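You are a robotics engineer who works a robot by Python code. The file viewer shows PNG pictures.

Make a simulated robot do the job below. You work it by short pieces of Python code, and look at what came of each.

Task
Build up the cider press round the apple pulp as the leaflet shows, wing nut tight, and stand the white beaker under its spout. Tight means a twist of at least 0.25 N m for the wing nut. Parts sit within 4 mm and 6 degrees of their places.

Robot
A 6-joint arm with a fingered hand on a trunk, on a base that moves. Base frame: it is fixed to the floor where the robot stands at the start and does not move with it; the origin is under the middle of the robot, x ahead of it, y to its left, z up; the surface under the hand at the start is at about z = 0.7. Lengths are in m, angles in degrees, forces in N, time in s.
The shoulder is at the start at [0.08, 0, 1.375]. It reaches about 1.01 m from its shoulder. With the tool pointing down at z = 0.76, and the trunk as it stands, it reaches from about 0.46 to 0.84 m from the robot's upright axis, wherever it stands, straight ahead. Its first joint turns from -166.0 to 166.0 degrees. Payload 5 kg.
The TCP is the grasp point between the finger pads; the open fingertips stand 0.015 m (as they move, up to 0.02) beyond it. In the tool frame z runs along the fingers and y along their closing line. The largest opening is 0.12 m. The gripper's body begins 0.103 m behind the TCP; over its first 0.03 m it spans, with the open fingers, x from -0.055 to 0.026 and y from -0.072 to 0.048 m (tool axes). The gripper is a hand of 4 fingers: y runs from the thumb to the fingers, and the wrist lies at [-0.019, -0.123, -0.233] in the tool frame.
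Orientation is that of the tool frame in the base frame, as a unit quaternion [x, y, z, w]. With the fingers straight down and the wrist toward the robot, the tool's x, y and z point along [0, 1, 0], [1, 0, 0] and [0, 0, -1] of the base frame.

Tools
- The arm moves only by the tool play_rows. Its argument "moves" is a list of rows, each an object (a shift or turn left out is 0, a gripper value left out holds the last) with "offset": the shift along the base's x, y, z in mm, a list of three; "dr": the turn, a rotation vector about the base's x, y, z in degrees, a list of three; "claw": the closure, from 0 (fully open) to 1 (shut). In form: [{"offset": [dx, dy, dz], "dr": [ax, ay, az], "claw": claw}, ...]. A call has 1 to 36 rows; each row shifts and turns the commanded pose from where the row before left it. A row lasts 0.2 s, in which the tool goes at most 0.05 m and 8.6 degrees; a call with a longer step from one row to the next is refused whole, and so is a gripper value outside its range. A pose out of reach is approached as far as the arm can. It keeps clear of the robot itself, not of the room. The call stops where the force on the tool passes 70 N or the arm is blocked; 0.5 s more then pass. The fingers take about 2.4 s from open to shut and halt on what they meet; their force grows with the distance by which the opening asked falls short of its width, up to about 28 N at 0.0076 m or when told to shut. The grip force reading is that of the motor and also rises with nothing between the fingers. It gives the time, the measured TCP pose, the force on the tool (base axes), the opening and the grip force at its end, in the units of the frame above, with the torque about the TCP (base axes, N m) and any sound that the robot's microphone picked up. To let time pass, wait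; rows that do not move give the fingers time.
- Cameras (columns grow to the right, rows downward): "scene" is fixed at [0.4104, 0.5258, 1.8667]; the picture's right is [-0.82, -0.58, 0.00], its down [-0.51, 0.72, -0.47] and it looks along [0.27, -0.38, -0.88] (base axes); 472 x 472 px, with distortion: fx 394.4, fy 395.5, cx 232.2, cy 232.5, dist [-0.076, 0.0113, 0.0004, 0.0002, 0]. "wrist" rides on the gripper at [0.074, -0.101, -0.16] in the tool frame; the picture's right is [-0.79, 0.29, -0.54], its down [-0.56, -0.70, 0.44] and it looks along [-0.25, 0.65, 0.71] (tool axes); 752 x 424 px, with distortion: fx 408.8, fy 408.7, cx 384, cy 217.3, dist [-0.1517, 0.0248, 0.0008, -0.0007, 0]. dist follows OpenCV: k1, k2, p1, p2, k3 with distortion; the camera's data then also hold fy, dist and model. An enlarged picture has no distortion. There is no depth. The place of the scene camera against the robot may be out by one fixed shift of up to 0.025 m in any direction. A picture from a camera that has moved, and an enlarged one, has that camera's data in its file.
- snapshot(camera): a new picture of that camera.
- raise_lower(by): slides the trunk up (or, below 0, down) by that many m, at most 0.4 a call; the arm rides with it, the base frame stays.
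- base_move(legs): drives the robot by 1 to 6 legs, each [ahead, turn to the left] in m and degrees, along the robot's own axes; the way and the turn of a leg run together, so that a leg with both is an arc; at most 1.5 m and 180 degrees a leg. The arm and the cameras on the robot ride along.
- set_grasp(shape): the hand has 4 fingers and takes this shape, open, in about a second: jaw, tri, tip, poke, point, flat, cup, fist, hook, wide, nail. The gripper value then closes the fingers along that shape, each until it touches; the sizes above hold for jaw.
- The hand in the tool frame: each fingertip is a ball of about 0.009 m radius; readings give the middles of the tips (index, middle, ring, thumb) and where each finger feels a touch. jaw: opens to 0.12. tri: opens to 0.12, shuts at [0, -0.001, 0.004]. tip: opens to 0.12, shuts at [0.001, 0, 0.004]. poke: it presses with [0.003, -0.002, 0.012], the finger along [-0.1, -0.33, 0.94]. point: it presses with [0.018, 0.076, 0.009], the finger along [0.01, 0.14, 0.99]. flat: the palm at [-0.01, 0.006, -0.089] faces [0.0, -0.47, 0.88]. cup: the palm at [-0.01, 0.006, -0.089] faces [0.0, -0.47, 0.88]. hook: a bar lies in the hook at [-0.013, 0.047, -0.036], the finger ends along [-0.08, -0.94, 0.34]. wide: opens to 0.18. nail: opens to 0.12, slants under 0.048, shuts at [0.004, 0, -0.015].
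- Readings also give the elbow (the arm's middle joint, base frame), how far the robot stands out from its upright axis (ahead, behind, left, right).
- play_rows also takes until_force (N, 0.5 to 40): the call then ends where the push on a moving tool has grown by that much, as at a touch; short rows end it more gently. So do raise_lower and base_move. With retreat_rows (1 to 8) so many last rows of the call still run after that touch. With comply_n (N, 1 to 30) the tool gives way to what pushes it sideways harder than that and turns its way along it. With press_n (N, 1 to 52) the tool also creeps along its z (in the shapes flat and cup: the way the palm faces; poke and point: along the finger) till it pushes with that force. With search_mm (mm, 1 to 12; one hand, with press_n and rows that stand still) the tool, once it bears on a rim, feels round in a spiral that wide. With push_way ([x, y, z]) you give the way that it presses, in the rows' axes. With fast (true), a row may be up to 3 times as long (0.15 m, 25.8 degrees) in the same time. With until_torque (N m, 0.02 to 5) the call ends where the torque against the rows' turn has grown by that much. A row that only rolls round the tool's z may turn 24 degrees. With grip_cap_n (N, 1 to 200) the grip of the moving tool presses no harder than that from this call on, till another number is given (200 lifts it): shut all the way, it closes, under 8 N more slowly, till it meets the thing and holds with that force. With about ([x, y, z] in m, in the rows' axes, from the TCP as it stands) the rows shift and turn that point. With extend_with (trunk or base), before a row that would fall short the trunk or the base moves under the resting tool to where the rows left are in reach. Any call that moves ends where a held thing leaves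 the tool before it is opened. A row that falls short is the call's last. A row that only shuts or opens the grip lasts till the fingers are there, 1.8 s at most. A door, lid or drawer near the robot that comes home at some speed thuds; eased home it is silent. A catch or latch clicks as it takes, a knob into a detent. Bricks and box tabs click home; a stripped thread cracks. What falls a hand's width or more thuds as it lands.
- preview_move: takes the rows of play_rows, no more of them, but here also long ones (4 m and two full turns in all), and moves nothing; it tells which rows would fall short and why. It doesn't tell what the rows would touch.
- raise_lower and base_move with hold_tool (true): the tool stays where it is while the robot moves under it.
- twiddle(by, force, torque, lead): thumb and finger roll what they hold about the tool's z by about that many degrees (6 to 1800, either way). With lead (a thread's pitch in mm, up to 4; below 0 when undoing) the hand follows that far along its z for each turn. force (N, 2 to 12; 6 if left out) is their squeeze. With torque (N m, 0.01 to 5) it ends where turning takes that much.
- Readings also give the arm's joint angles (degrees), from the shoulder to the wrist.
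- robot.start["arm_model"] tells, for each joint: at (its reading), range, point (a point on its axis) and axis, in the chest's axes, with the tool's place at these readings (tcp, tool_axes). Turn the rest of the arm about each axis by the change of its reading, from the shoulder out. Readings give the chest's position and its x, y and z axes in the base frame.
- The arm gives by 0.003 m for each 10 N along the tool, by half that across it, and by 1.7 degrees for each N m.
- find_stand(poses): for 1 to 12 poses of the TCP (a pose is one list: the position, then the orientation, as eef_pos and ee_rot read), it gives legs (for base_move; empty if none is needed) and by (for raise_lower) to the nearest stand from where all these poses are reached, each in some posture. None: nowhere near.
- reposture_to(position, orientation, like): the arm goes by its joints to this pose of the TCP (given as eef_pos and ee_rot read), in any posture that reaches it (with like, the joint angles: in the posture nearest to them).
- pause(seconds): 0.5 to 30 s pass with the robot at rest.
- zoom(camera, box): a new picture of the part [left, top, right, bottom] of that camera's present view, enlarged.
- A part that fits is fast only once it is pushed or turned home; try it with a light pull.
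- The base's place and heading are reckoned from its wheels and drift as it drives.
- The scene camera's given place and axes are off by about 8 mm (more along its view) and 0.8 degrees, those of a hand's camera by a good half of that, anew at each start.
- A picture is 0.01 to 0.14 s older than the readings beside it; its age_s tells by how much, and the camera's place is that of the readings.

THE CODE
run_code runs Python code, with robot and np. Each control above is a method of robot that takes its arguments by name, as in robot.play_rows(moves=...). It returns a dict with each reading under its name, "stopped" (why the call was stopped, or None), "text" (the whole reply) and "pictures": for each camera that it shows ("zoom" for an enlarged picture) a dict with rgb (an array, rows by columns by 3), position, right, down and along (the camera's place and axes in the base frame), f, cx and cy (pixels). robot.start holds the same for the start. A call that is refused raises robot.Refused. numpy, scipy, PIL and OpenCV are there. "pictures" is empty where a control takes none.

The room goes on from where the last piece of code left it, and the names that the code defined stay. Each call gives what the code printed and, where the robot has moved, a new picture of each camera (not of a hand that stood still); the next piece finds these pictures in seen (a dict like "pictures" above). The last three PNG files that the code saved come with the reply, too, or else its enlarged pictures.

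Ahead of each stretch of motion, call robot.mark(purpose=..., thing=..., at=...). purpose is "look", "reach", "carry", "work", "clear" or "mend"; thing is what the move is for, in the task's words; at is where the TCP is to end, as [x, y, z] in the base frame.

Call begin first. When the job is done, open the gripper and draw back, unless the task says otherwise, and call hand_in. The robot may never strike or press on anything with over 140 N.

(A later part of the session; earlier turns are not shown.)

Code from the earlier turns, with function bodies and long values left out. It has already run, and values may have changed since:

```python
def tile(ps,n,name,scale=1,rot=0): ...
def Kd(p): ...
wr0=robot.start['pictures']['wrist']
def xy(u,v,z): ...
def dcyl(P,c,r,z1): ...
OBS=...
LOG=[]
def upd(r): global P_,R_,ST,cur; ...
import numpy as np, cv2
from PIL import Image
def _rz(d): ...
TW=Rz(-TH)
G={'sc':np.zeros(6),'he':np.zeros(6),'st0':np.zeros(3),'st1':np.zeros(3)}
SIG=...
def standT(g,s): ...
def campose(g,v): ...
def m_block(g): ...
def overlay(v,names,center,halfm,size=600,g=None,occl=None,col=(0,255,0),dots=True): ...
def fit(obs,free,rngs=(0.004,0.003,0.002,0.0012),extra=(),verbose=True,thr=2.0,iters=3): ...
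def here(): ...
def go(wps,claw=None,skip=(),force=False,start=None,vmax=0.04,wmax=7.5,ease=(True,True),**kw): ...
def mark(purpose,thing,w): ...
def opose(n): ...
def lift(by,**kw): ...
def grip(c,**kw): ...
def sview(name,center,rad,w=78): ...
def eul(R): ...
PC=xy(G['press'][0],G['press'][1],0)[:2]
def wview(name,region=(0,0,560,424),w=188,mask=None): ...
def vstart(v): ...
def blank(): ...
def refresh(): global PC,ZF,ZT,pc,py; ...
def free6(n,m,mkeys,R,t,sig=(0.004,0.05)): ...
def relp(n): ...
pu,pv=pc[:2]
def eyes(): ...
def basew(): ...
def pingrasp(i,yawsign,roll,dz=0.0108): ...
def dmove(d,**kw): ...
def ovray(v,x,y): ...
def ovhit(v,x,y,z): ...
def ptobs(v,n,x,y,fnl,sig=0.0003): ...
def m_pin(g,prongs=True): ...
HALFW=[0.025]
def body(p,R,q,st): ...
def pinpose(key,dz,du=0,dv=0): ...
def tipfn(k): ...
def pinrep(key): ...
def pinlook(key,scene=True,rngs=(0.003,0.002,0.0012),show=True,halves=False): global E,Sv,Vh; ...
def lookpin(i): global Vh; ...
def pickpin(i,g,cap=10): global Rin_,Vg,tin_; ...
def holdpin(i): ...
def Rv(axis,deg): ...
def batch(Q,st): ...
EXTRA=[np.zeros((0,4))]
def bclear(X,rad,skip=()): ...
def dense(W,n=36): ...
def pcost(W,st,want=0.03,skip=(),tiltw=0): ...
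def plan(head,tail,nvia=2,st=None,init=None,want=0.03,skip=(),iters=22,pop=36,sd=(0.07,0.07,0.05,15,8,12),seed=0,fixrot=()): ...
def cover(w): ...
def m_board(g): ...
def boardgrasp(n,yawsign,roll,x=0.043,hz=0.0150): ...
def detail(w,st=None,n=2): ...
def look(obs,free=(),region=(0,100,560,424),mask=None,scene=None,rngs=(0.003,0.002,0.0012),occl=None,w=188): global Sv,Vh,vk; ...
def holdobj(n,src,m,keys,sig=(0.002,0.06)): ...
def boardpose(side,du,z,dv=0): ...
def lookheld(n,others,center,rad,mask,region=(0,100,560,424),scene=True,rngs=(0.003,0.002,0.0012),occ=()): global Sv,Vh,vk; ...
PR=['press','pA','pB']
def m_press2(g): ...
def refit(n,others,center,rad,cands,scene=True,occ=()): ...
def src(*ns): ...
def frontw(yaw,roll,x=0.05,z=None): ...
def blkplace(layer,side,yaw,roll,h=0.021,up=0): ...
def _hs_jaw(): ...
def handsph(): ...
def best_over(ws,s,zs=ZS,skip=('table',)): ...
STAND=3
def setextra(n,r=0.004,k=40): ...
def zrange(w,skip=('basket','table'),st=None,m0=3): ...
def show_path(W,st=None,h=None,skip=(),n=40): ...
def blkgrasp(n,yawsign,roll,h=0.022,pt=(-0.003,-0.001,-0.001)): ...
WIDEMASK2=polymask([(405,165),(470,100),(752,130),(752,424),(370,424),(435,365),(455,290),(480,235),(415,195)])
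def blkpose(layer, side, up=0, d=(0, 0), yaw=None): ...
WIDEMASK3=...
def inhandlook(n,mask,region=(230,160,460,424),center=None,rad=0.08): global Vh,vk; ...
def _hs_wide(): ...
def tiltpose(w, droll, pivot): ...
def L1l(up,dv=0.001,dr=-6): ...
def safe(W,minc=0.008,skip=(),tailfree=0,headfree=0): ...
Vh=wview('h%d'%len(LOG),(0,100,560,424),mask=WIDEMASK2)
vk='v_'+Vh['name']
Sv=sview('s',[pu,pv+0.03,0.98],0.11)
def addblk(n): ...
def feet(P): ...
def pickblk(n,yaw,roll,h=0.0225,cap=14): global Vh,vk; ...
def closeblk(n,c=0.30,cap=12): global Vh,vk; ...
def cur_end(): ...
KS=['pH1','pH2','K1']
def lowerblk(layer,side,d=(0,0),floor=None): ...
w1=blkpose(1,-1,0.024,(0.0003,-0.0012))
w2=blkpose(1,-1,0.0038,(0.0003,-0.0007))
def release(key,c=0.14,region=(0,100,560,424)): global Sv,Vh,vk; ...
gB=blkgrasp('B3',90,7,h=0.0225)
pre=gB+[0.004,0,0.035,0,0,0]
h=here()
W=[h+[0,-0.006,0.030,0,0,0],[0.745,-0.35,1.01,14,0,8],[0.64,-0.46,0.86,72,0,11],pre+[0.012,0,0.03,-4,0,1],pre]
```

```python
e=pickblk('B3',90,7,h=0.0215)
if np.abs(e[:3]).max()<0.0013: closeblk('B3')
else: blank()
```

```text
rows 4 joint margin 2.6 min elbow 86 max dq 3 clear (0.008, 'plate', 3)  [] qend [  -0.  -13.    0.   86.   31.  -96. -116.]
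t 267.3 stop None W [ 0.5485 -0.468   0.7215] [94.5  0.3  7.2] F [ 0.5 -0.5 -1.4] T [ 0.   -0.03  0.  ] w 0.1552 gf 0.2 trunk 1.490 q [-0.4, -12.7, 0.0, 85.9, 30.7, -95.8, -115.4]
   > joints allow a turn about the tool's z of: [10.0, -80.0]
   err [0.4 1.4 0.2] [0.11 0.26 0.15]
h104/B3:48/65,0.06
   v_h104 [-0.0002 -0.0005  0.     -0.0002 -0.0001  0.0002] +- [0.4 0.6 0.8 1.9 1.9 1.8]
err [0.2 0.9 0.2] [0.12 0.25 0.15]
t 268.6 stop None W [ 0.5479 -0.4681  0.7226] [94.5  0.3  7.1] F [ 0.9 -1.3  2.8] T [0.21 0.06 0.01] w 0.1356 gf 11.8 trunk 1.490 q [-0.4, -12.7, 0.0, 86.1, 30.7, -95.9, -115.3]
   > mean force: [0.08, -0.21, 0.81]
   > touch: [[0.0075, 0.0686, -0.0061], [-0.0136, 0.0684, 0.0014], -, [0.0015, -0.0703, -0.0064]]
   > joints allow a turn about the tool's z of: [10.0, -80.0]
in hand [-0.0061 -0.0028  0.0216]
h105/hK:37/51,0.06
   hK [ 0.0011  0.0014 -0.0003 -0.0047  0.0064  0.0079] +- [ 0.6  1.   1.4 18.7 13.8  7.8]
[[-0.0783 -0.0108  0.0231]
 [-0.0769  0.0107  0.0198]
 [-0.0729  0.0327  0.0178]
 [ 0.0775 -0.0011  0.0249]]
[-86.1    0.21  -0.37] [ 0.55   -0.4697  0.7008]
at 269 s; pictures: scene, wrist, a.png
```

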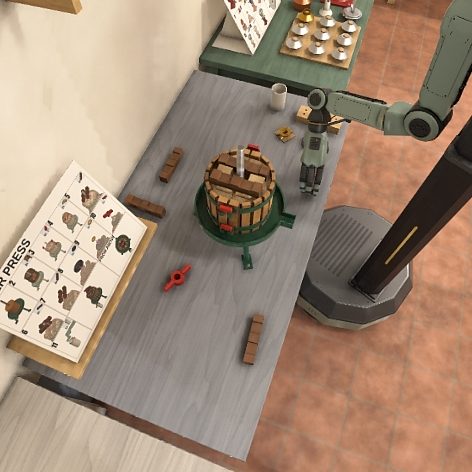

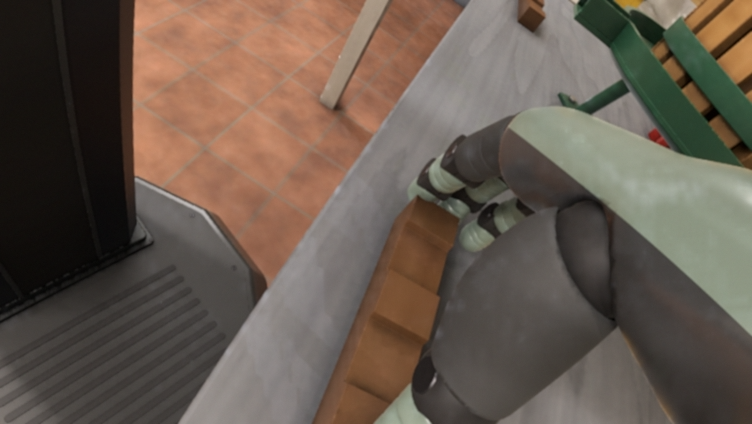

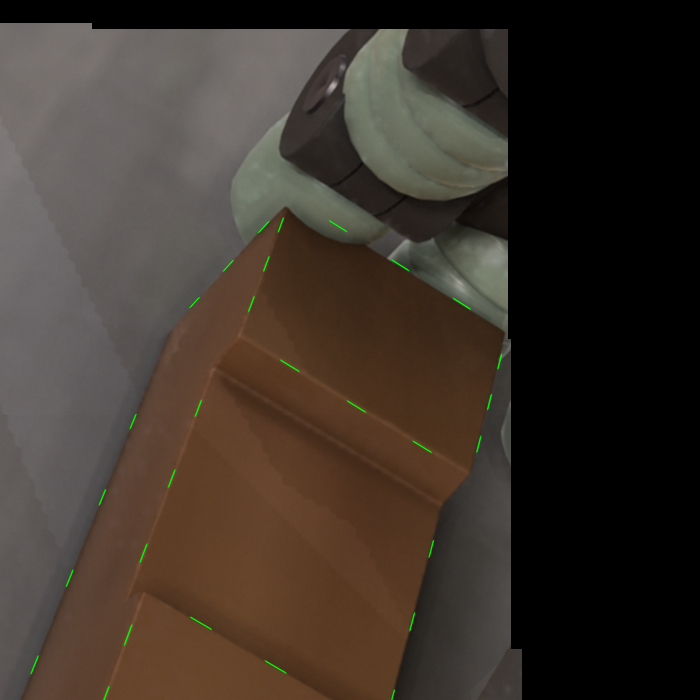

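```python
ZB=ZT+0.268; LC=np.array([pu+0.0006,pv]); LY=0.0
HALFW[0]=0.078; setextra('hK',0.0,30); h=here()
wA=blkpose(2,1,0.018,(0.005,0)); print(wA,detail(wA,n=4))
W=plan([h,h+[0.01,0.0,0.045,0,0,0]],[wA+[0.012,-0.04,0.012,0,0,0],wA],nvia=2,init=[[0.66,-0.47,0.90,90,0,7],[0.775,-0.36,1.03,88,0,7]],want=0.03,iters=25,fixrot=(4,5)); show_path(W)
```

```text
[ 0.7711 -0.1959  1.0327 90.6387  0.0733  6.7345] [(12.5, 'K1', 40), (13.2, 'K2', 26), (15.1, 'spindle', 36), (30.8, 'basket', 31)]
cost 30.0 over 0.000 margin 2.8 q6max -96 clear mm [ 0 38 59 68 53 47 44 51 61 54 49 33 34 38 47 46 29 18] table
[[ 0.77  -0.455  0.883 82.488  0.     7.   ]
 [ 0.832 -0.263  1.063 78.813  0.     7.   ]]
clear [ 0 36 54 68 58 49 45 45 53 61 54 49 36 32 38 42 49 41 27 17] table min 0 margin 2.8 elb [ 86. 101.] q6 [-111.  -96.] over 0.0
at 269 s; pictures: none, as the robot has not moved
```

```python
W=[h+[0.012,0.0,0.045,0,0,0],[0.71,-0.462,0.885,86,0,7],[0.80,-0.345,1.03,85,0,7],wA+[0.016,-0.04,0.014,-1,0,0],wA]
safe(W,0.011,headfree=4)
mark('carry','block',blkpose(2,1,0.0))
go(W,force=True,vmax=0.035,wmax=6.5)
lookheld('hK',PR+KS,[pu+0.02,pv,1.0],0.11,WIDEMASK3,region=(0,0,560,424)); print(cur['fingertips'])
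```

```text
clear [ 0 32 52 67 65 55 50 53 63 57 44 28 24 33 31 30 21 25 26 19] table min 0 margin -0.3 elb [ 86. 103.] q6 [-115.  -96.] over 0.0
every row is in reach
fingertips at the last pose, as now bent (base frame): [[0.775, 0.078, 1.032], [0.797, 0.082, 1.029], [0.819, 0.084, 1.027], [0.822, -0.07, 1.035]]
Traceback (most recent call last):
  File "code158", line 2, in <module>
    safe(W,0.011,headfree=4)
    ~~~~^^^^^^^^^^^^^^^^^^^^
  File "code141", line 7, in safe
    if not ok: print(t); raise RuntimeError('not safe')
                         ^^^^^^^^^^^^^^^^^^^^^^^^^^^^^^
RuntimeError: not safe
at 269 s; pictures: scene, wrist
```

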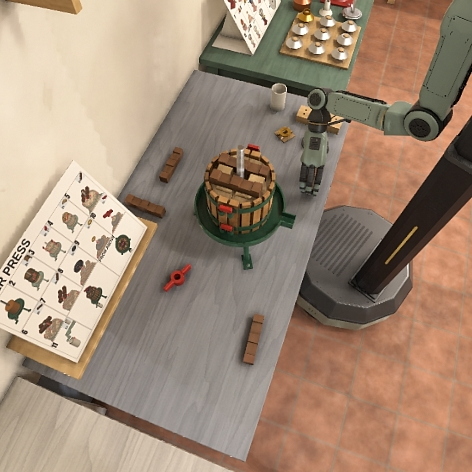

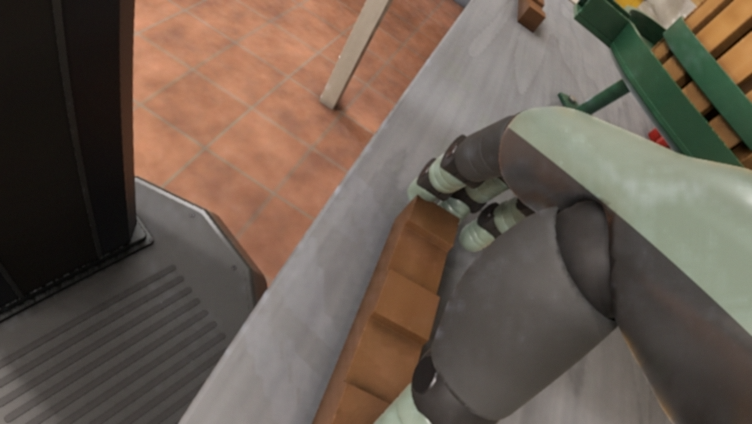

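```python
W=[h+[0.012,0.0,0.045,0,0,0],[0.735,-0.455,0.885,82,0,6],[0.825,-0.33,1.032,78,0,4],wA+[0.018,-0.036,0.014,-3,0,-1],wA]
safe(W,0.011,headfree=4)
mark('carry','block',blkpose(2,1,0.0))
go(W,force=True,vmax=0.035,wmax=6.5)
lookheld('hK',PR+KS,[pu+0.02,pv,1.0],0.11,WIDEMASK3,region=(0,0,560,424)); print(cur['fingertips'])
```

```text
clear [ 0 33 52 67 62 52 47 47 54 53 45 42 43 40 43 40 25 25 26 20] table min 0 margin 3.0 elb [ 86. 103.] q6 [-109.  -96.] over 0.0
rows 20 joint margin 3.0 min elbow 89 max dq 5 clear (0.024, 'table', 0)  [] qend [ -42.   21.    0.  100.   39. -107.  -51.]
t 273.1 stop None W [ 0.7718 -0.1958  1.0314] [90.7 -0.3  7.1] F [ 0.6 -0.1 -0.9] T [-0.01 -0.02  0.05] w 0.1344 gf 11.7 trunk 1.490 q [-41.9, 20.9, 0.0, 99.1, 38.6, -107.2, -50.9]
   > touch: [[0.0078, 0.0679, -0.0035], [-0.0138, 0.0673, 0.0022], -, [0.0008, -0.0733, -0.0059]]
   > joints allow a turn about the tool's z of: [120.0, -20.0]
   err [ 0.7  0.2 -1.3] [ 0.02 -0.34  0.39]
h106/hK:30/45,0.08 h106/press:81/123,0.11 h106/pA:10/111,0.19 h106/pB:101/182,0.20 h106/pH1:22/33,0.22 h106/pH2:63/66,0.24 h106/K1:28/28,0.05 h106/K2:43/43,0.10 s/hK:42/63,0.29
   v_h106 [-0.0006 -0.0002  0.0002  0.0025  0.0007 -0.    ] +- [0.3 0.3 0.2 0.9 1.  0.9]
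   hK [ 0.0006 -0.0003  0.0005  0.0126 -0.0315  0.0044] +- [ 0.2  0.3  0.4  7.7 11.   4.5]
hK ypr [-90.14  -1.15   1.75] rel mm [ 36.7  -2.  308.9]
[[0.0072, 0.0747, 0.0], [-0.0141, 0.0736, 0.0017], [-0.0365, 0.0681, 0.0001], [0.0005, -0.0796, -0.0036]]
at 273 s; pictures: scene, wrist, a.png
```

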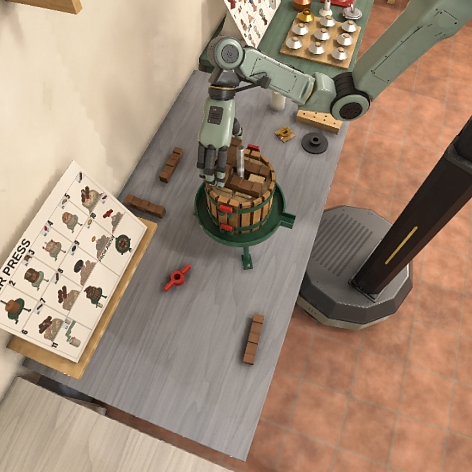

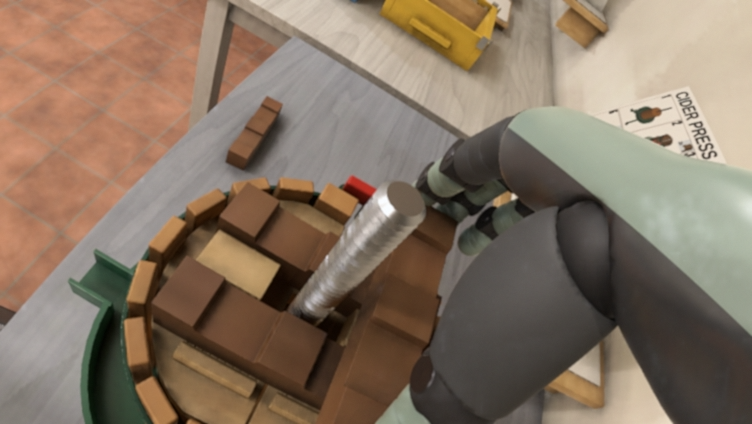

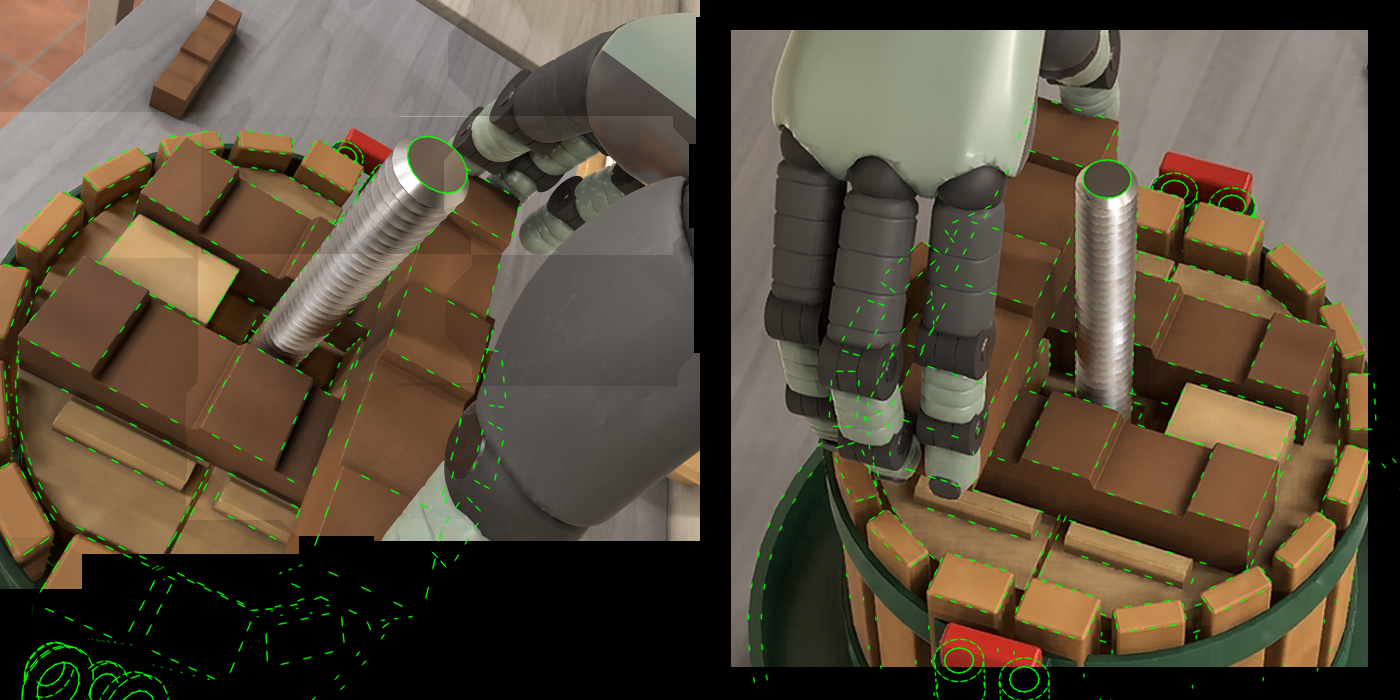

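```python
w1=blkpose(2,1,0.009,(0.0003,0.0005)); w2=blkpose(2,1,-0.003,(0.0003,0.0005))
EXTRA[0]=np.zeros((0,4)); print(detail(w2,n=3))
go([w1,w2],start=vstart(Vh),until_force=3,force=True)
lookheld('hK',PR+KS,[pu+0.02,pv,1.0],0.11,WIDEMASK3,region=(0,0,560,424)); print(cur['fingertips'])
```

```text
[(21.9, 'spindle', 18), (22.0, 'basket', 7), (25.1, 'K1', 7)]
rows 2 joint margin 8.7 min elbow 97 max dq 1 clear (0.022, 'spindle', 1)  [] qend [ -42.   20.    0.   97.   40. -105.  -52.]
t 274.7 stop stopped in row 2: the force on the tool changed by as much as was asked; the commanded pose now lies on the row's line, as far along as the tool got W [ 0.7667 -0.1941  1.0162] [90.2  1.   8.5] F [-0.1 -0.2  0.2] T [0.07 0.01 0.  ] w 0.1344 gf 11.9 trunk 1.490 q [-41.5, 19.7, 0.0, 97.5, 39.7, -105.1, -51.6]
   > touch: [[0.0074, 0.0667, -0.0033], [-0.014, 0.0675, 0.0017], -, [0.0, -0.0738, -0.0065]]
   > joints allow a turn about the tool's z of: [120.0, -20.0]
   > stopped in row 2: the force on the tool changed by as much as was asked; the commanded pose now lies on the row's line, as far along as the tool got
   err [ 0.7 -0.3  3.7] [-0.08 -0.05 -0.44]
h107/hK:23/39,0.13 h107/press:69/111,0.13 h107/pA:13/115,0.18 h107/pB:96/181,0.20 h107/pH1:8/20,0.24 h107/pH2:59/66,0.21 h107/K1:26/26,0.07 h107/K2:40/45,0.08 s/hK:35/56,0.18
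   v_h107 [-0.0003 -0.0002  0.      0.001   0.0001  0.0003] +- [0.3 0.3 0.3 1.  1.  0.9]
   hK [ 0.0006 -0.0005  0.0003  0.0108 -0.0222  0.0027] +- [ 0.3  0.3  0.5  8.5 12.2  5.4]
hK ypr [-90.45   0.12  -0.09] rel mm [ 31.2  -0.3 293.4]
[[0.0073, 0.0748, 0.0006], [-0.0141, 0.0736, 0.0017], [-0.0365, 0.0681, 0.0001], [0.0006, -0.0797, -0.0046]]
at 275 s; pictures: scene, wrist, a.png
```

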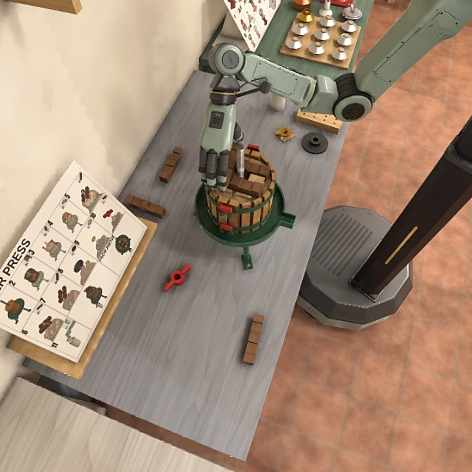

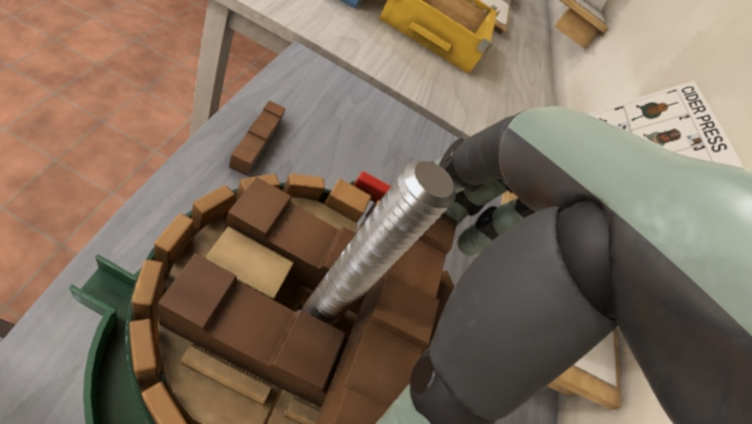

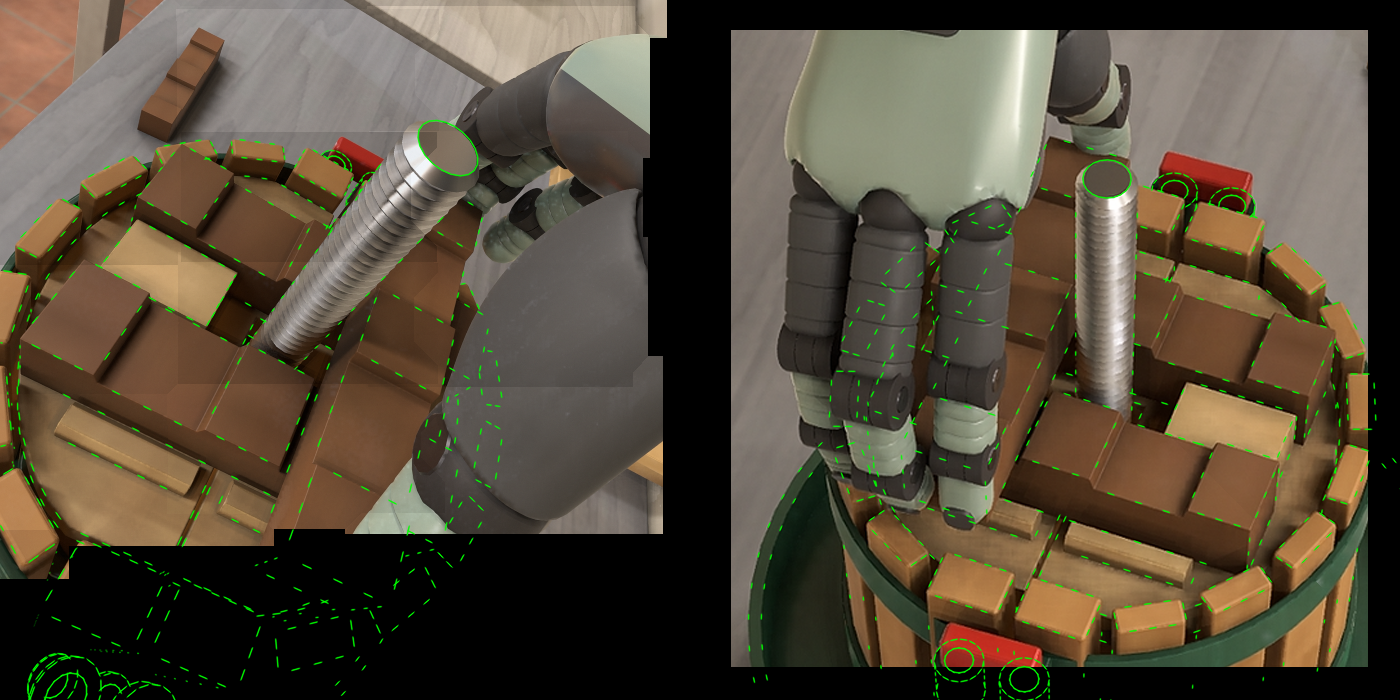

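```python
mark('clear','block',here()+[0,0,0.05,0,0,0])
release('K3')
for r in (-8,-12,-15): print(r,zrange(blkgrasp('B1',90,r),skip=('basket','table','B1')),detail(blkplace(2,-1,90,r,h=0.022),ST[:3]+(1.44,),3))
gB=blkgrasp('B1',90,-13,h=0.0215); pre=gB+[0,0,0.035+0.05,0,0,0]; h=here(); print(gB,np.round(batch([gB],ST[:3]+(1.44,))[0]))
W=plan([h,h+[0.004,0,0.032,0,0,0]],[pre+[0.004,0,0.03,0,0,0],pre],nvia=2,init=[[0.79,-0.06,1.06,90,0,3],[0.65,0.10,1.0,93,0,-8]],want=0.035,iters=25,fixrot=(4,)); show_path(W)
```

```text
t 276.2 stop None W [ 0.7665 -0.194   1.0159] [90.3  0.9  8.5] F [ 0.7 -0.1 -0.5] T [0.03 0.01 0.01] w 0.1548 gf 0.0 trunk 1.490 q [-41.6, 19.7, 0.0, 97.5, 39.6, -105.2, -51.6]
   > mean force: [0.26, 0.23, 0.39]
   > joints allow a turn about the tool's z of: [120.0, -20.0]
K3 ypr [-90.49  -0.07  -0.3 ] rel mm [ 31.1  -0.1 292.9]
-8 (1.13, 1.44) [(3.6, 'spindle', 16), (3.7, 'K3', 11), (21.9, 'basket', 3)]
-12 (1.1, 1.45) [(3.9, 'K3', 11), (5.3, 'spindle', 20), (21.3, 'basket', 3)]
-15 (1.1, 1.45) [(4.2, 'K3', 11), (6.8, 'spindle', 20), (20.8, 'basket', 3)]
[  0.5649   0.1453   0.7203  96.1593   0.     -13.    ] [[-91.  32.   0.  36.  12. -30. -38.]]
cost 20.1 over 0.000 margin 6.0 q6max -39 clear mm [  5  21  29  37  46  52  44  37  47  39  45  63  84 100 110 127 113  84] K3
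[[ 0.802 -0.066  1.075 92.465  0.     0.576]
 [ 0.677  0.094  0.955 94.832  0.    -7.478]]
clear [  5  19  28  37  42  51  50  41  37  48  39  43  59  77  96 100 118 129 109  82] K3 min 5 margin 6.0 elb [ 49. 100.] q6 [-109.  -39.] over 0.0
at 276 s; pictures: scene, wrist, a.png
```

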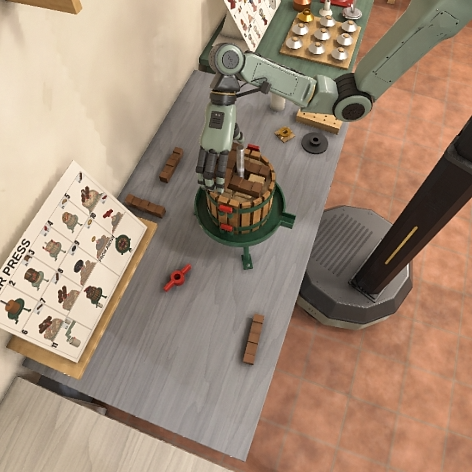

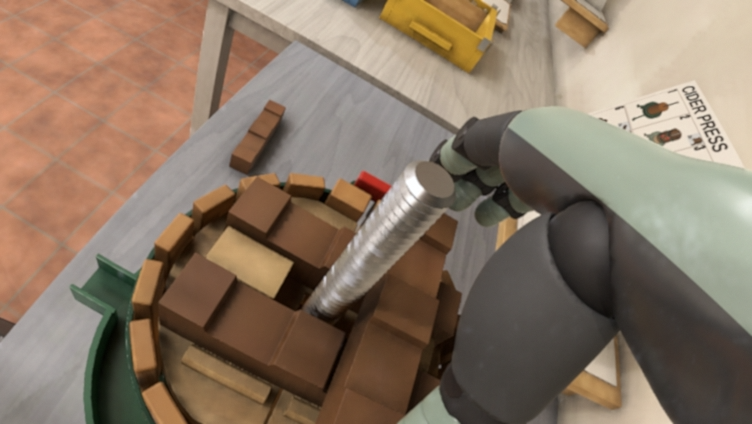

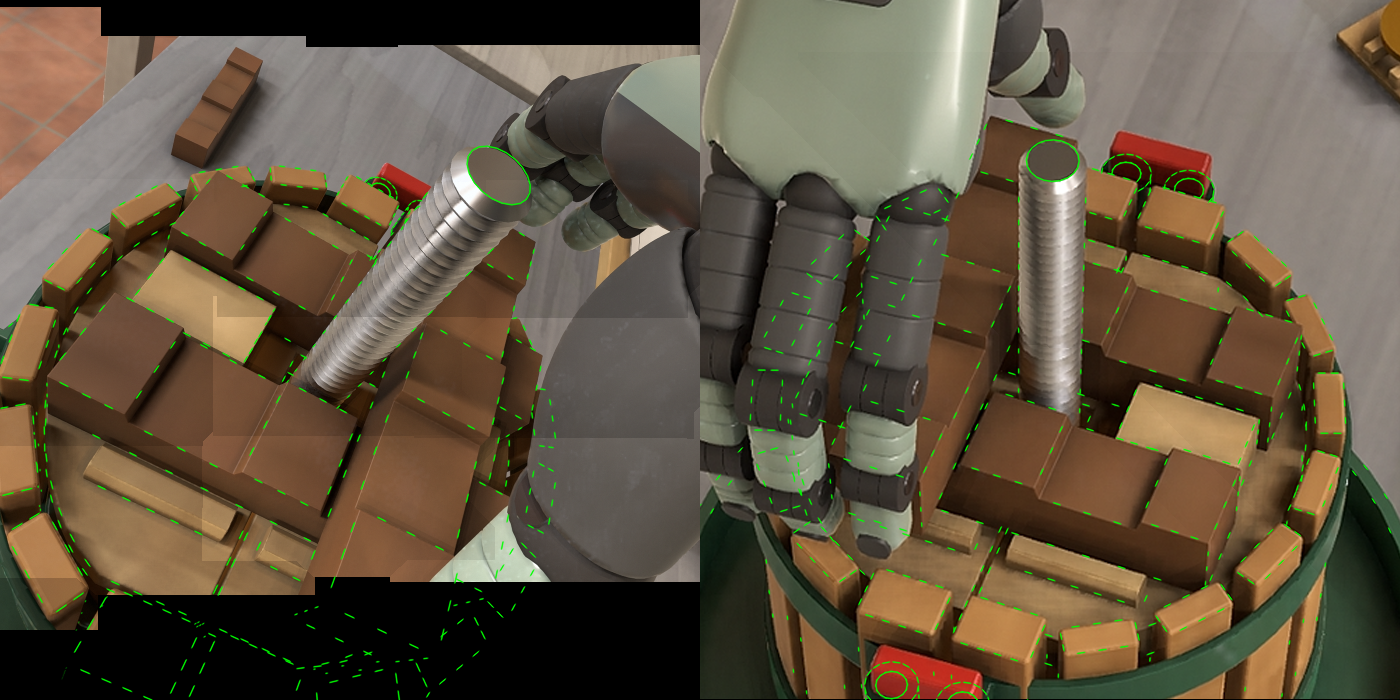

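```python
gB=blkgrasp('B1',90,-13,h=0.023,pt=(-0.002,-0.0018,-0.001)); pre=gB+[0,0,0.035+0.052,0,0,0]
W=[h+[0.004,0,0.032,0,0,0],[0.79,-0.07,1.068,92,0,2],[0.68,0.085,0.965,94,0,-7],pre]
safe(W,0.012,headfree=6)
mark('reach','block',gB)
go(W,force=True); lift(-0.052)
look(['B1'],region=(100,100,460,424),mask=WIDEMASK2,w=150)
Image.fromarray(overlay(Vh,['B1'],opose('B1')[1]+[0.0,0,0.02],0.09,700)).save('a.png')
```

```text
clear [  5  19  25  31  31  40  39  31  31  44  35  41  56  74  91  92 105 114 109  83] K3 min 5 margin 6.1 elb [ 50. 100.] q6 [-109.  -40.] over 0.0
rows 17 joint margin 6.2 min elbow 50 max dq 7 clear (0.007, 'K3', 0)  [] qend [-91.  28.   0.  50.   9. -40. -35.]
t 279.9 stop None W [0.5651 0.1463 0.8088] [ 95.9  -0.  -12.7] F [-0.2 -0.6  0.2] T [-0.03  0.02  0.01] w 0.1553 gf 0.1 trunk 1.490 q [-90.9, 28.2, 0.0, 49.6, 9.1, -39.8, -34.9]
   > joints allow a turn about the tool's z of: [70.0, -30.0]
   err [-0.7  0.2 -0.2] [-0.29 -0.02  0.28]
t 281.1 stop None W [0.5655 0.1459 0.7572] [ 95.9   0.  -12.7] F [ 1.4 -1.5  0.1] T [-0.01  0.    0.  ] w 0.1553 gf 0.0 trunk 1.438 q [-90.8, 27.9, 0.0, 50.3, 9.2, -40.1, -35.0]
h110/B1:55/70,0.03
   v_h110 [-0.0013 -0.0001  0.0001  0.0003  0.0006  0.0005] +- [0.5 0.6 0.7 1.8 1.9 1.7]
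at 281 s; pictures: scene, wrist, a.png
```

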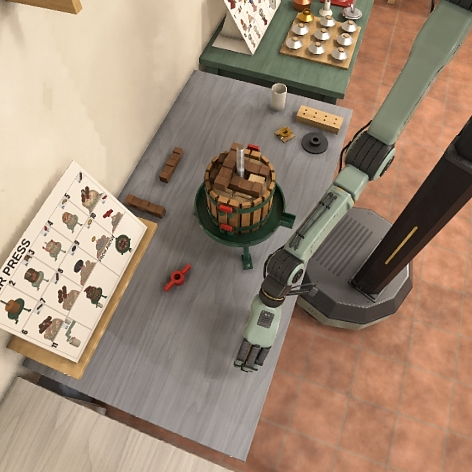

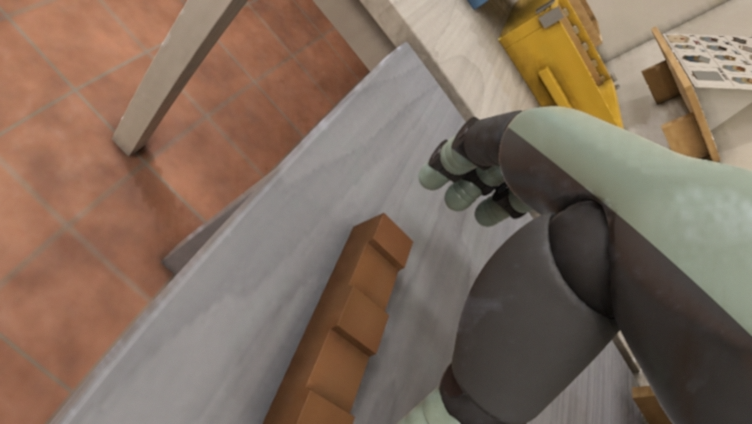

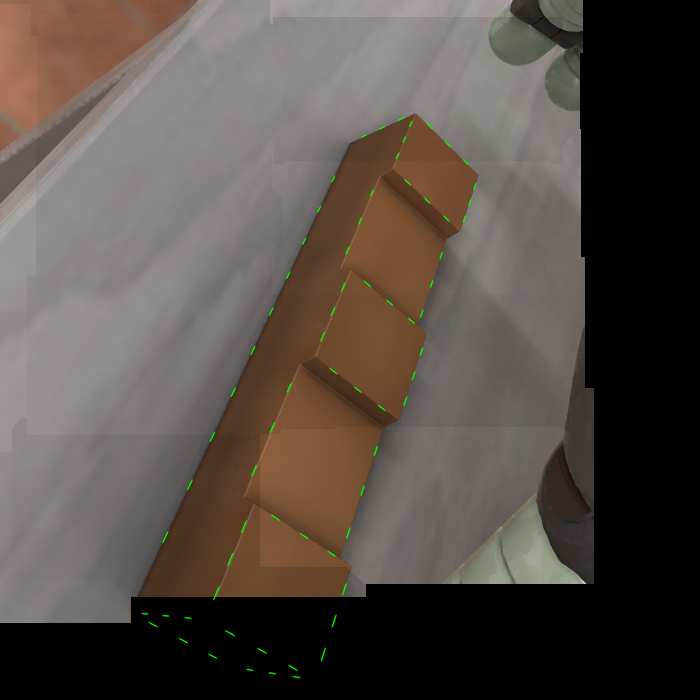

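```python
def pixhit(v,x,y,z):
    K,d=Kd(wr0); xn=cv2.undistortPointsIter(np.array([[[x,y]]],float),K,d,None,None,(3,50,1e-9))[0,0]; R,t=campose(G,v); r=R@np.r_[xn,1]; return t+r*(z-t[2])/r[2]
print('leg',pixhit(Vh,163,260,0),pixhit(Vh,175,272,0),'other table leg',pixhit(Vh,112,138,0),pixhit(Vh,131,155,0))
def pickblk(n,yaw,roll,h=0.0225,px=-0.003):
    global Vh,vk
    g=blkgrasp(n,yaw,roll,h=h,pt=(px,-0.0018,-0.001)); OBS.pop(n,None)
    go([g],start=vstart(Vh),vmax=0.02,skip=('table',))
    look([n],region=(230,160,460,424),mask=WIDEMASK2,w=150); e=vstart(Vh)-g; print('err',np.round(e[:3]*1e3,1),np.round(e[3:],2))
    return e
e=pickblk('B1',90,-13,h=0.0225,px=-0.0021)
if np.abs(e[:3]).max()<0.0011: closeblk('B1')
else: blank()
```

```text
leg [0.5093 0.3843 0.    ] [0.5454 0.3827 0.    ] other table leg [0.2415 0.5031 0.    ] [0.2957 0.5076 0.    ]
rows 4 joint margin 35.3 min elbow 37 max dq 5 clear (0.09, 'feet', 2)  [] qend [-91.  32.   0.  37.  11. -31. -38.]
t 282.1 stop None W [0.5669 0.1465 0.7218] [ 96.4   0.1 -13.1] F [0.3 1.  0.4] T [-0.04  0.   -0.03] w 0.1553 gf 0.0 trunk 1.438 q [-90.7, 31.7, 0.0, 37.1, 11.9, -30.6, -38.9]
   > joints allow a turn about the tool's z of: [10.0, -20.0]
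   err [1.2 0.3 0.3] [ 0.2   0.11 -0.13]
h111/B1:48/64,0.05
   v_h111 [-0.001  -0.0001 -0.0002  0.0001  0.0004  0.0003] +- [0.5 0.6 0.7 1.8 1.9 1.8]
err [0.1 0.3 0. ] [ 0.22  0.12 -0.11]
t 283.6 stop None W [0.5668 0.1463 0.7222] [ 96.4   0.4 -13.1] F [-0.8 -1.3  2.9] T [0.18 0.06 0.03] w 0.1354 gf 12.3 trunk 1.438 q [-90.6, 31.4, 0.0, 37.6, 12.2, -30.7, -39.1]
   > mean force: [-0.19, -0.3, 0.91]
   > touch: [[0.0091, 0.0693, -0.0093], [-0.014, 0.0682, 0.0006], -, [0.0014, -0.0713, -0.0059]]
   > joints allow a turn about the tool's z of: [10.0, -20.0]
in hand [ 0.0031 -0.002   0.0213]
h112/hK:38/54,0.03
   hK [ 0.0004 -0.0002  0.      0.0059  0.0021  0.0116] +- [ 0.6  1.   1.3 14.7 14.1  6.6]
[[-0.0787 -0.0113  0.0204]
 [-0.0778  0.0109  0.0247]
 [-0.0726  0.0326  0.0303]
 [ 0.0774 -0.0021  0.0234]]
[-84.56  -0.18  -0.12] [0.5673 0.1443 0.7003]
at 284 s; pictures: scene, wrist, a.png
```

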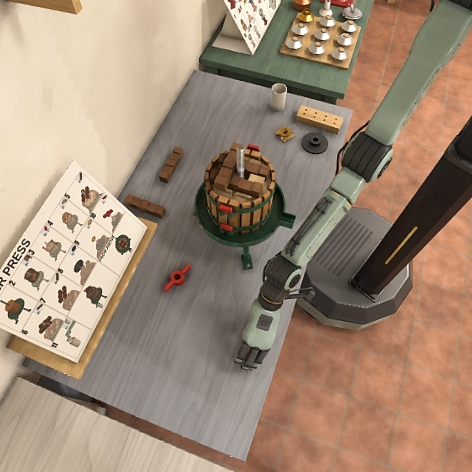

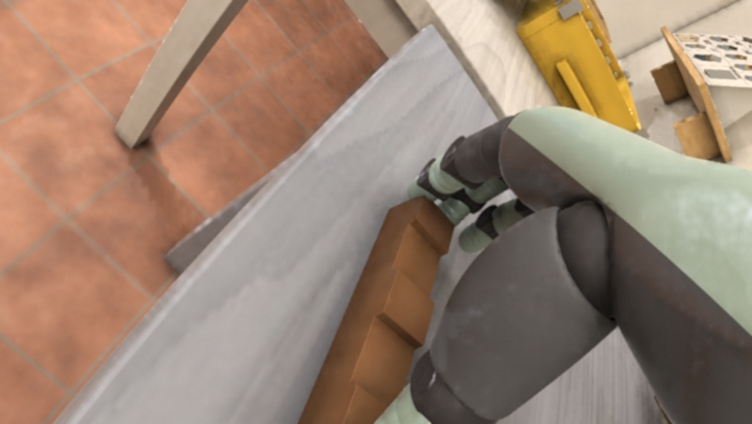

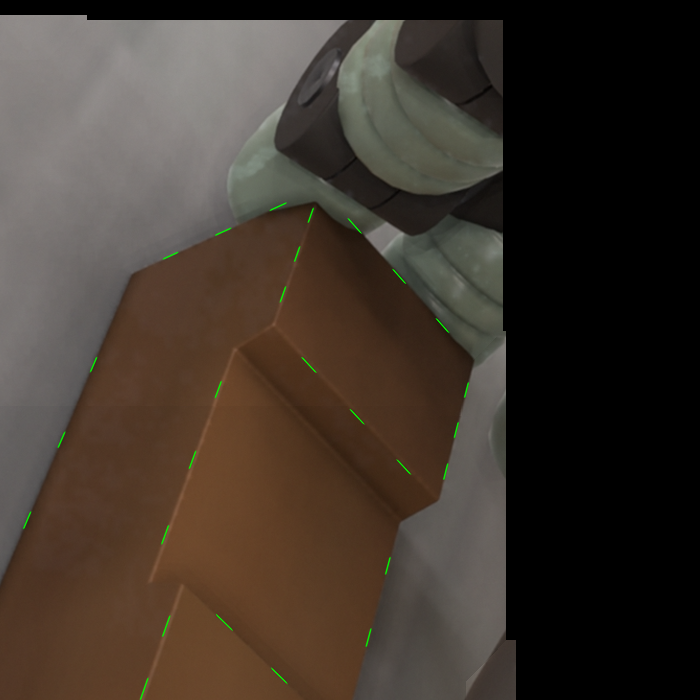

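```python
HALFW[0]=0.078; setextra('hK',0.0,30); h=here()
wA=blkpose(2,-1,0.018,(-0.005,0)); print(wA,detail(wA,n=4))
W=plan([h,h+[0.0,0.0,0.045,0,0,0]],[wA+[-0.016,0.025,0.012,0,0,0],wA],nvia=2,init=[[0.575,0.08,0.92,95,0,-13],[0.63,-0.07,1.04,92,0,-13]],want=0.03,iters=25,fixrot=(4,5)); show_path(W)
```

```text
[  0.702   -0.1952   1.0324  90.9821   0.563  -13.1557] [(3.0, 'spindle', 41), (12.5, 'K1', 40), (13.0, 'K2', 26), (16.2, 'K3', 11)]
cost 18.2 over 0.000 margin 9.3 q6max -31 clear mm [ 0 32 61 87 95 93 74 64 74 55 39 31 33 32 34 31 26 12] table
[[  0.61    0.06    0.891  94.721   0.    -13.   ]
 [  0.654  -0.088   1.053  93.047   0.    -13.   ]]
clear [ 0 29 55 79 96 93 88 68 68 72 56 40 33 34 31 34 33 30 24 11] table min 0 margin 9.3 elb [ 38. 130.] q6 [-105.  -31.] over 0.0
at 284 s; pictures: none, as the robot has not moved
```

```python
def toobs(X):
    Rs,ts=standT(G,STAND); return (X@(Rs@TW).T+ts)@TW
print(TW@PC if len(PC)==3 else TW[:2,:2]@PC)
def bclear(X,rad,skip=()):
    Xf=toobs(X.reshape(-1,3)); D=np.array([(f(Xf).reshape(X.shape[:2])-rad).min(1) for n,f in OBS.items() if n not in skip]); return D.min(0),[[n for n in OBS if n not in skip][i] for i in D.argmin(0)]
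def detail(w,st=None,n=2):
    q,over,X,rad,_,_=batch([w],st or ST); L=[]
    for k,f in OBS.items():
        d=f(toobs(X[0]))-rad; i=d.argmin(); L.append((round(d[i]*1e3,1).item(),k,int(i)-20))
    return sorted(L)[:n]
def clear(p,R,q,st,skip=()):
    P,r=body(p,R,q,st); P=toobs(P); best=(9,'')
    for n,f in OBS.items():
        if n in skip: continue
        d=(f(P)-r).min()
        if d<best[0]: best=(d,n)
    return best
print(detail(wA,n=4)); ex=EXTRA[0]; EXTRA[0]=np.zeros((0,4)); print(detail(blkpose(2,-1,0),n=4)); EXTRA[0]=ex
W=[h+[0.0,0.0,0.045,0,0,0],[0.605,0.065,0.90,95,0,-13],[0.65,-0.085,1.05,93,0,-13],wA+[-0.016,0.025,0.012,0,0,0],wA]; show_path(W)
```

```text
[ 0.7378 -0.1972]
[(8.5, 'spindle', 25), (12.5, 'K1', 40), (12.9, 'K2', 26), (21.1, 'K3', 11)]
[(8.3, 'K3', 11), (11.8, 'spindle', 19), (24.8, 'basket', 3), (27.0, 'K2', 12)]
clear [  0  29  55  80 104 104 103  84  77  89  71  55  46  41  35  31  30  28  26  17] table min 0 margin 9.3 elb [ 38. 130.] q6 [-105.  -31.] over 0.0
at 284 s; pictures: none, as the robot has not moved
```

```python
safe(W,0.008,headfree=4)
mark('carry','block',blkpose(2,-1,0.0))
go(W,force=True,vmax=0.035,wmax=6.5)
lookheld('hK',PR+KS,[pu-0.02,pv,1.0],0.11,WIDEMASK3,region=(0,0,560,424)); print(cur['fingertips'])
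```

```text
clear [  0  29  55  80 104 104 103  84  77  89  71  55  46  41  35  31  30  28  26  17] table min 0 margin 9.3 elb [ 38. 130.] q6 [-105.  -31.] over 0.0
rows 18 joint margin 9.3 min elbow 43 max dq 10 clear (0.021, 'K3', 17)  [] qend [ -50.    8.    0.  129.   28. -105.  -51.]
t 287.7 stop None W [ 0.7016 -0.1955  1.0321] [ 90.7   0.5 -13.4] F [ 0.3  0.2 -1.3] T [ 0.02 -0.01 -0.01] w 0.1355 gf 11.9 trunk 1.438 q [-50.4, 8.0, 0.0, 128.9, 27.2, -104.6, -50.7]
   > touch: [[0.0093, 0.0686, -0.0065], [-0.0141, 0.0667, 0.0012], -, [0.0008, -0.072, -0.0067]]
   > joints allow a turn about the tool's z of: [120.0, -20.0]
   err [-0.4 -0.4 -0.4] [-0.25 -0.08 -0.2 ]
h113/hK:38/54,0.10 h113/press:65/107,0.13 h113/pB:90/225,0.19 h113/pH2:32/41,0.25 h113/K1:23/23,0.10 h113/K2:26/26,0.07 s/hK:12/70,0.29
   v_h113 [-0.0007  0.0003 -0.0003  0.0001  0.0002 -0.0004] +- [0.4 0.3 0.3 1.  1.1 1.2]
   hK [-0.0008 -0.0009  0.0007  0.0189 -0.0439  0.0005] +- [ 0.3  0.4  0.6 12.8 13.   5.8]
hK ypr [-90.34  -0.93   2.83] rel mm [-33.1  -0.8 309.4]
[[0.0077, 0.076, 0.0009], [-0.014, 0.0738, 0.0019], [-0.0362, 0.0689, -0.0001], [-0.0001, -0.0802, -0.0044]]
at 288 s; pictures: scene, wrist, a.png
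```

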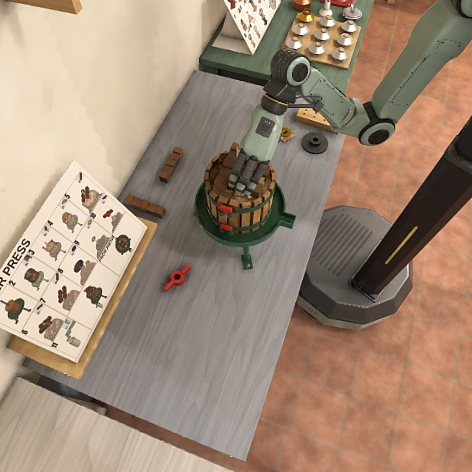

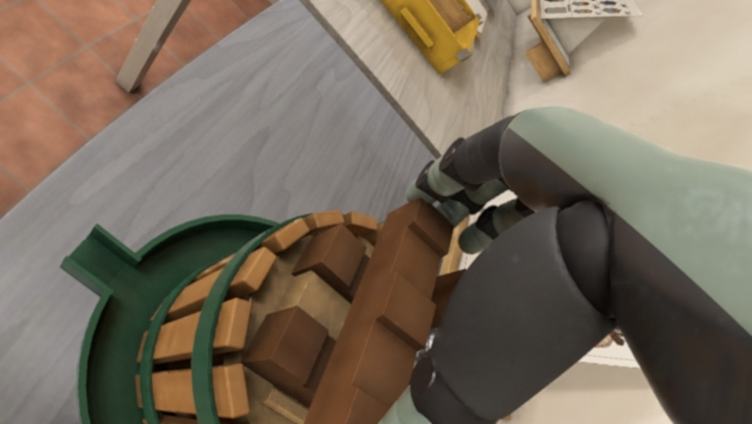

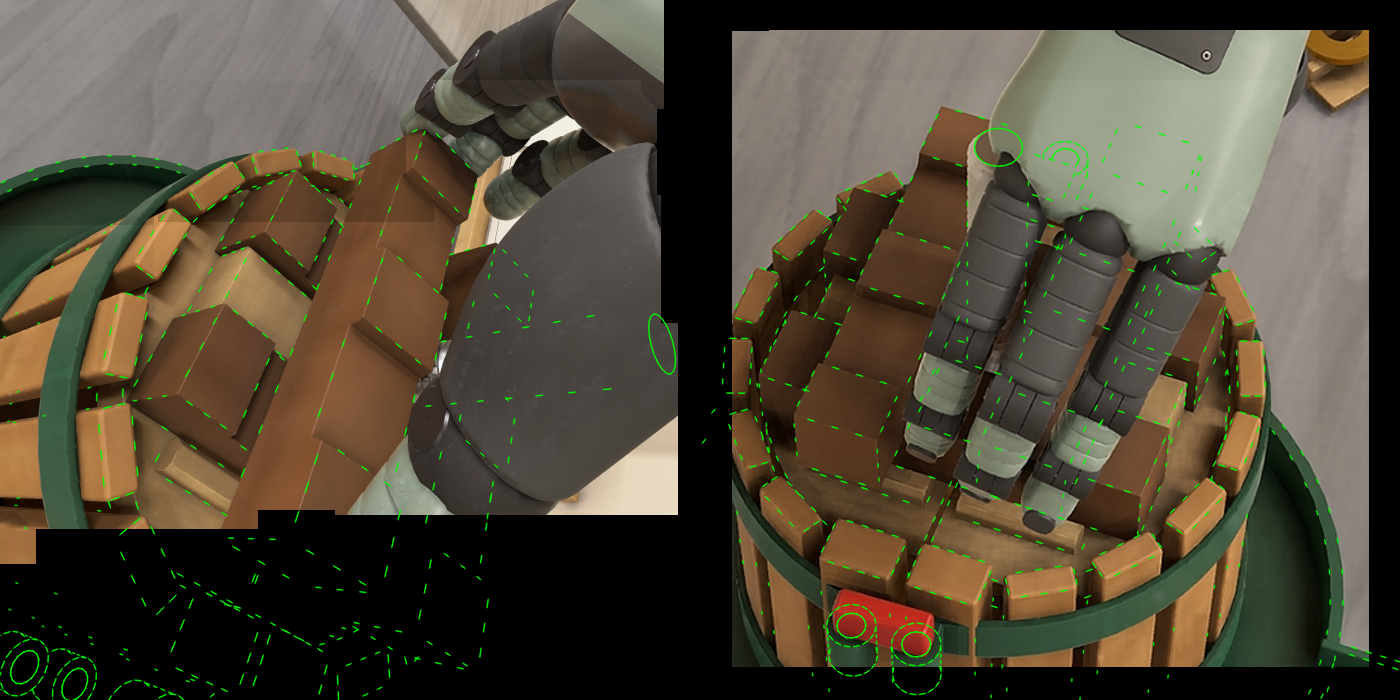

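```python
EXTRA[0]=np.zeros((0,4))
def L2f(up,dr=-1.5):
    w=blkpose(2,-1,up,(0.0,0.0005)); return tiltpose(w,dr,np.r_[LC[0]-0.03,LC[1],ZB+0.0244+up])
w1=L2f(0.009); w2=L2f(-0.003); print(w2,detail(w2,n=3))
if detail(L2f(0),n=1)[0][0]>5:
    go([w1,w2],start=vstart(Vh),until_force=3,force=True)
    lookheld('hK',PR+KS,[pu-0.02,pv,1.0],0.11,WIDEMASK3,region=(0,0,560,424)); print(cur['fingertips'])
```

```text
[  0.7051  -0.194    1.0118  90.5105   1.4367 -12.0162] [(8.9, 'spindle', 19), (9.3, 'K3', 11), (22.3, 'basket', 12)]
rows 2 joint margin 11.9 min elbow 126 max dq 2 clear (0.009, 'spindle', 1)  [] qend [ -49.    7.    0.  126.   29. -101.  -52.]
t 289.3 stop stopped in row 2: the force on the tool changed by as much as was asked; the commanded pose now lies on the row's line, as far along as the tool got W [ 0.706  -0.1931  1.0154] [ 90.7   1.3 -12.1] F [ 0.8 -0.4  0.8] T [-0.    0.02  0.  ] w 0.1355 gf 12.1 trunk 1.438 q [-49.4, 7.3, 0.0, 126.1, 28.6, -102.1, -51.8]
   > touch: [[0.0086, 0.0677, -0.008], [-0.0142, 0.0667, 0.0006], -, [-0.0003, -0.0732, -0.0065]]
   > joints allow a turn about the tool's z of: [120.0, -20.0]
   > stopped in row 2: the force on the tool changed by as much as was asked; the commanded pose now lies on the row's line, as far along as the tool got
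   err [0.9 0.8 3.6] [ 0.24 -0.19 -0.04]
h114/hK:37/54,0.12 h114/press:64/105,0.13 h114/pB:84/220,0.20 h114/pH2:27/35,0.22 h114/K1:21/21,0.10 h114/K2:24/24,0.06 s/hK:14/70,0.43
   v_h114 [-0.0002 -0.      0.0005  0.0002  0.0001 -0.0012] +- [0.4 0.3 0.3 1.  1.2 1.2]
   hK [-0.0005 -0.0013  0.0002  0.0233 -0.0223  0.0091] +- [ 0.3  0.4  0.6 11.1 13.9  5.8]
hK ypr [-90.85  -0.31   0.29] rel mm [-29.4   0.8 293.9]
[[0.0083, 0.075, -0.0002], [-0.0138, 0.0738, 0.0013], [-0.0362, 0.0689, -0.0001], [-0.0001, -0.0802, -0.0044]]
at 289 s; pictures: scene, wrist, a.png
```

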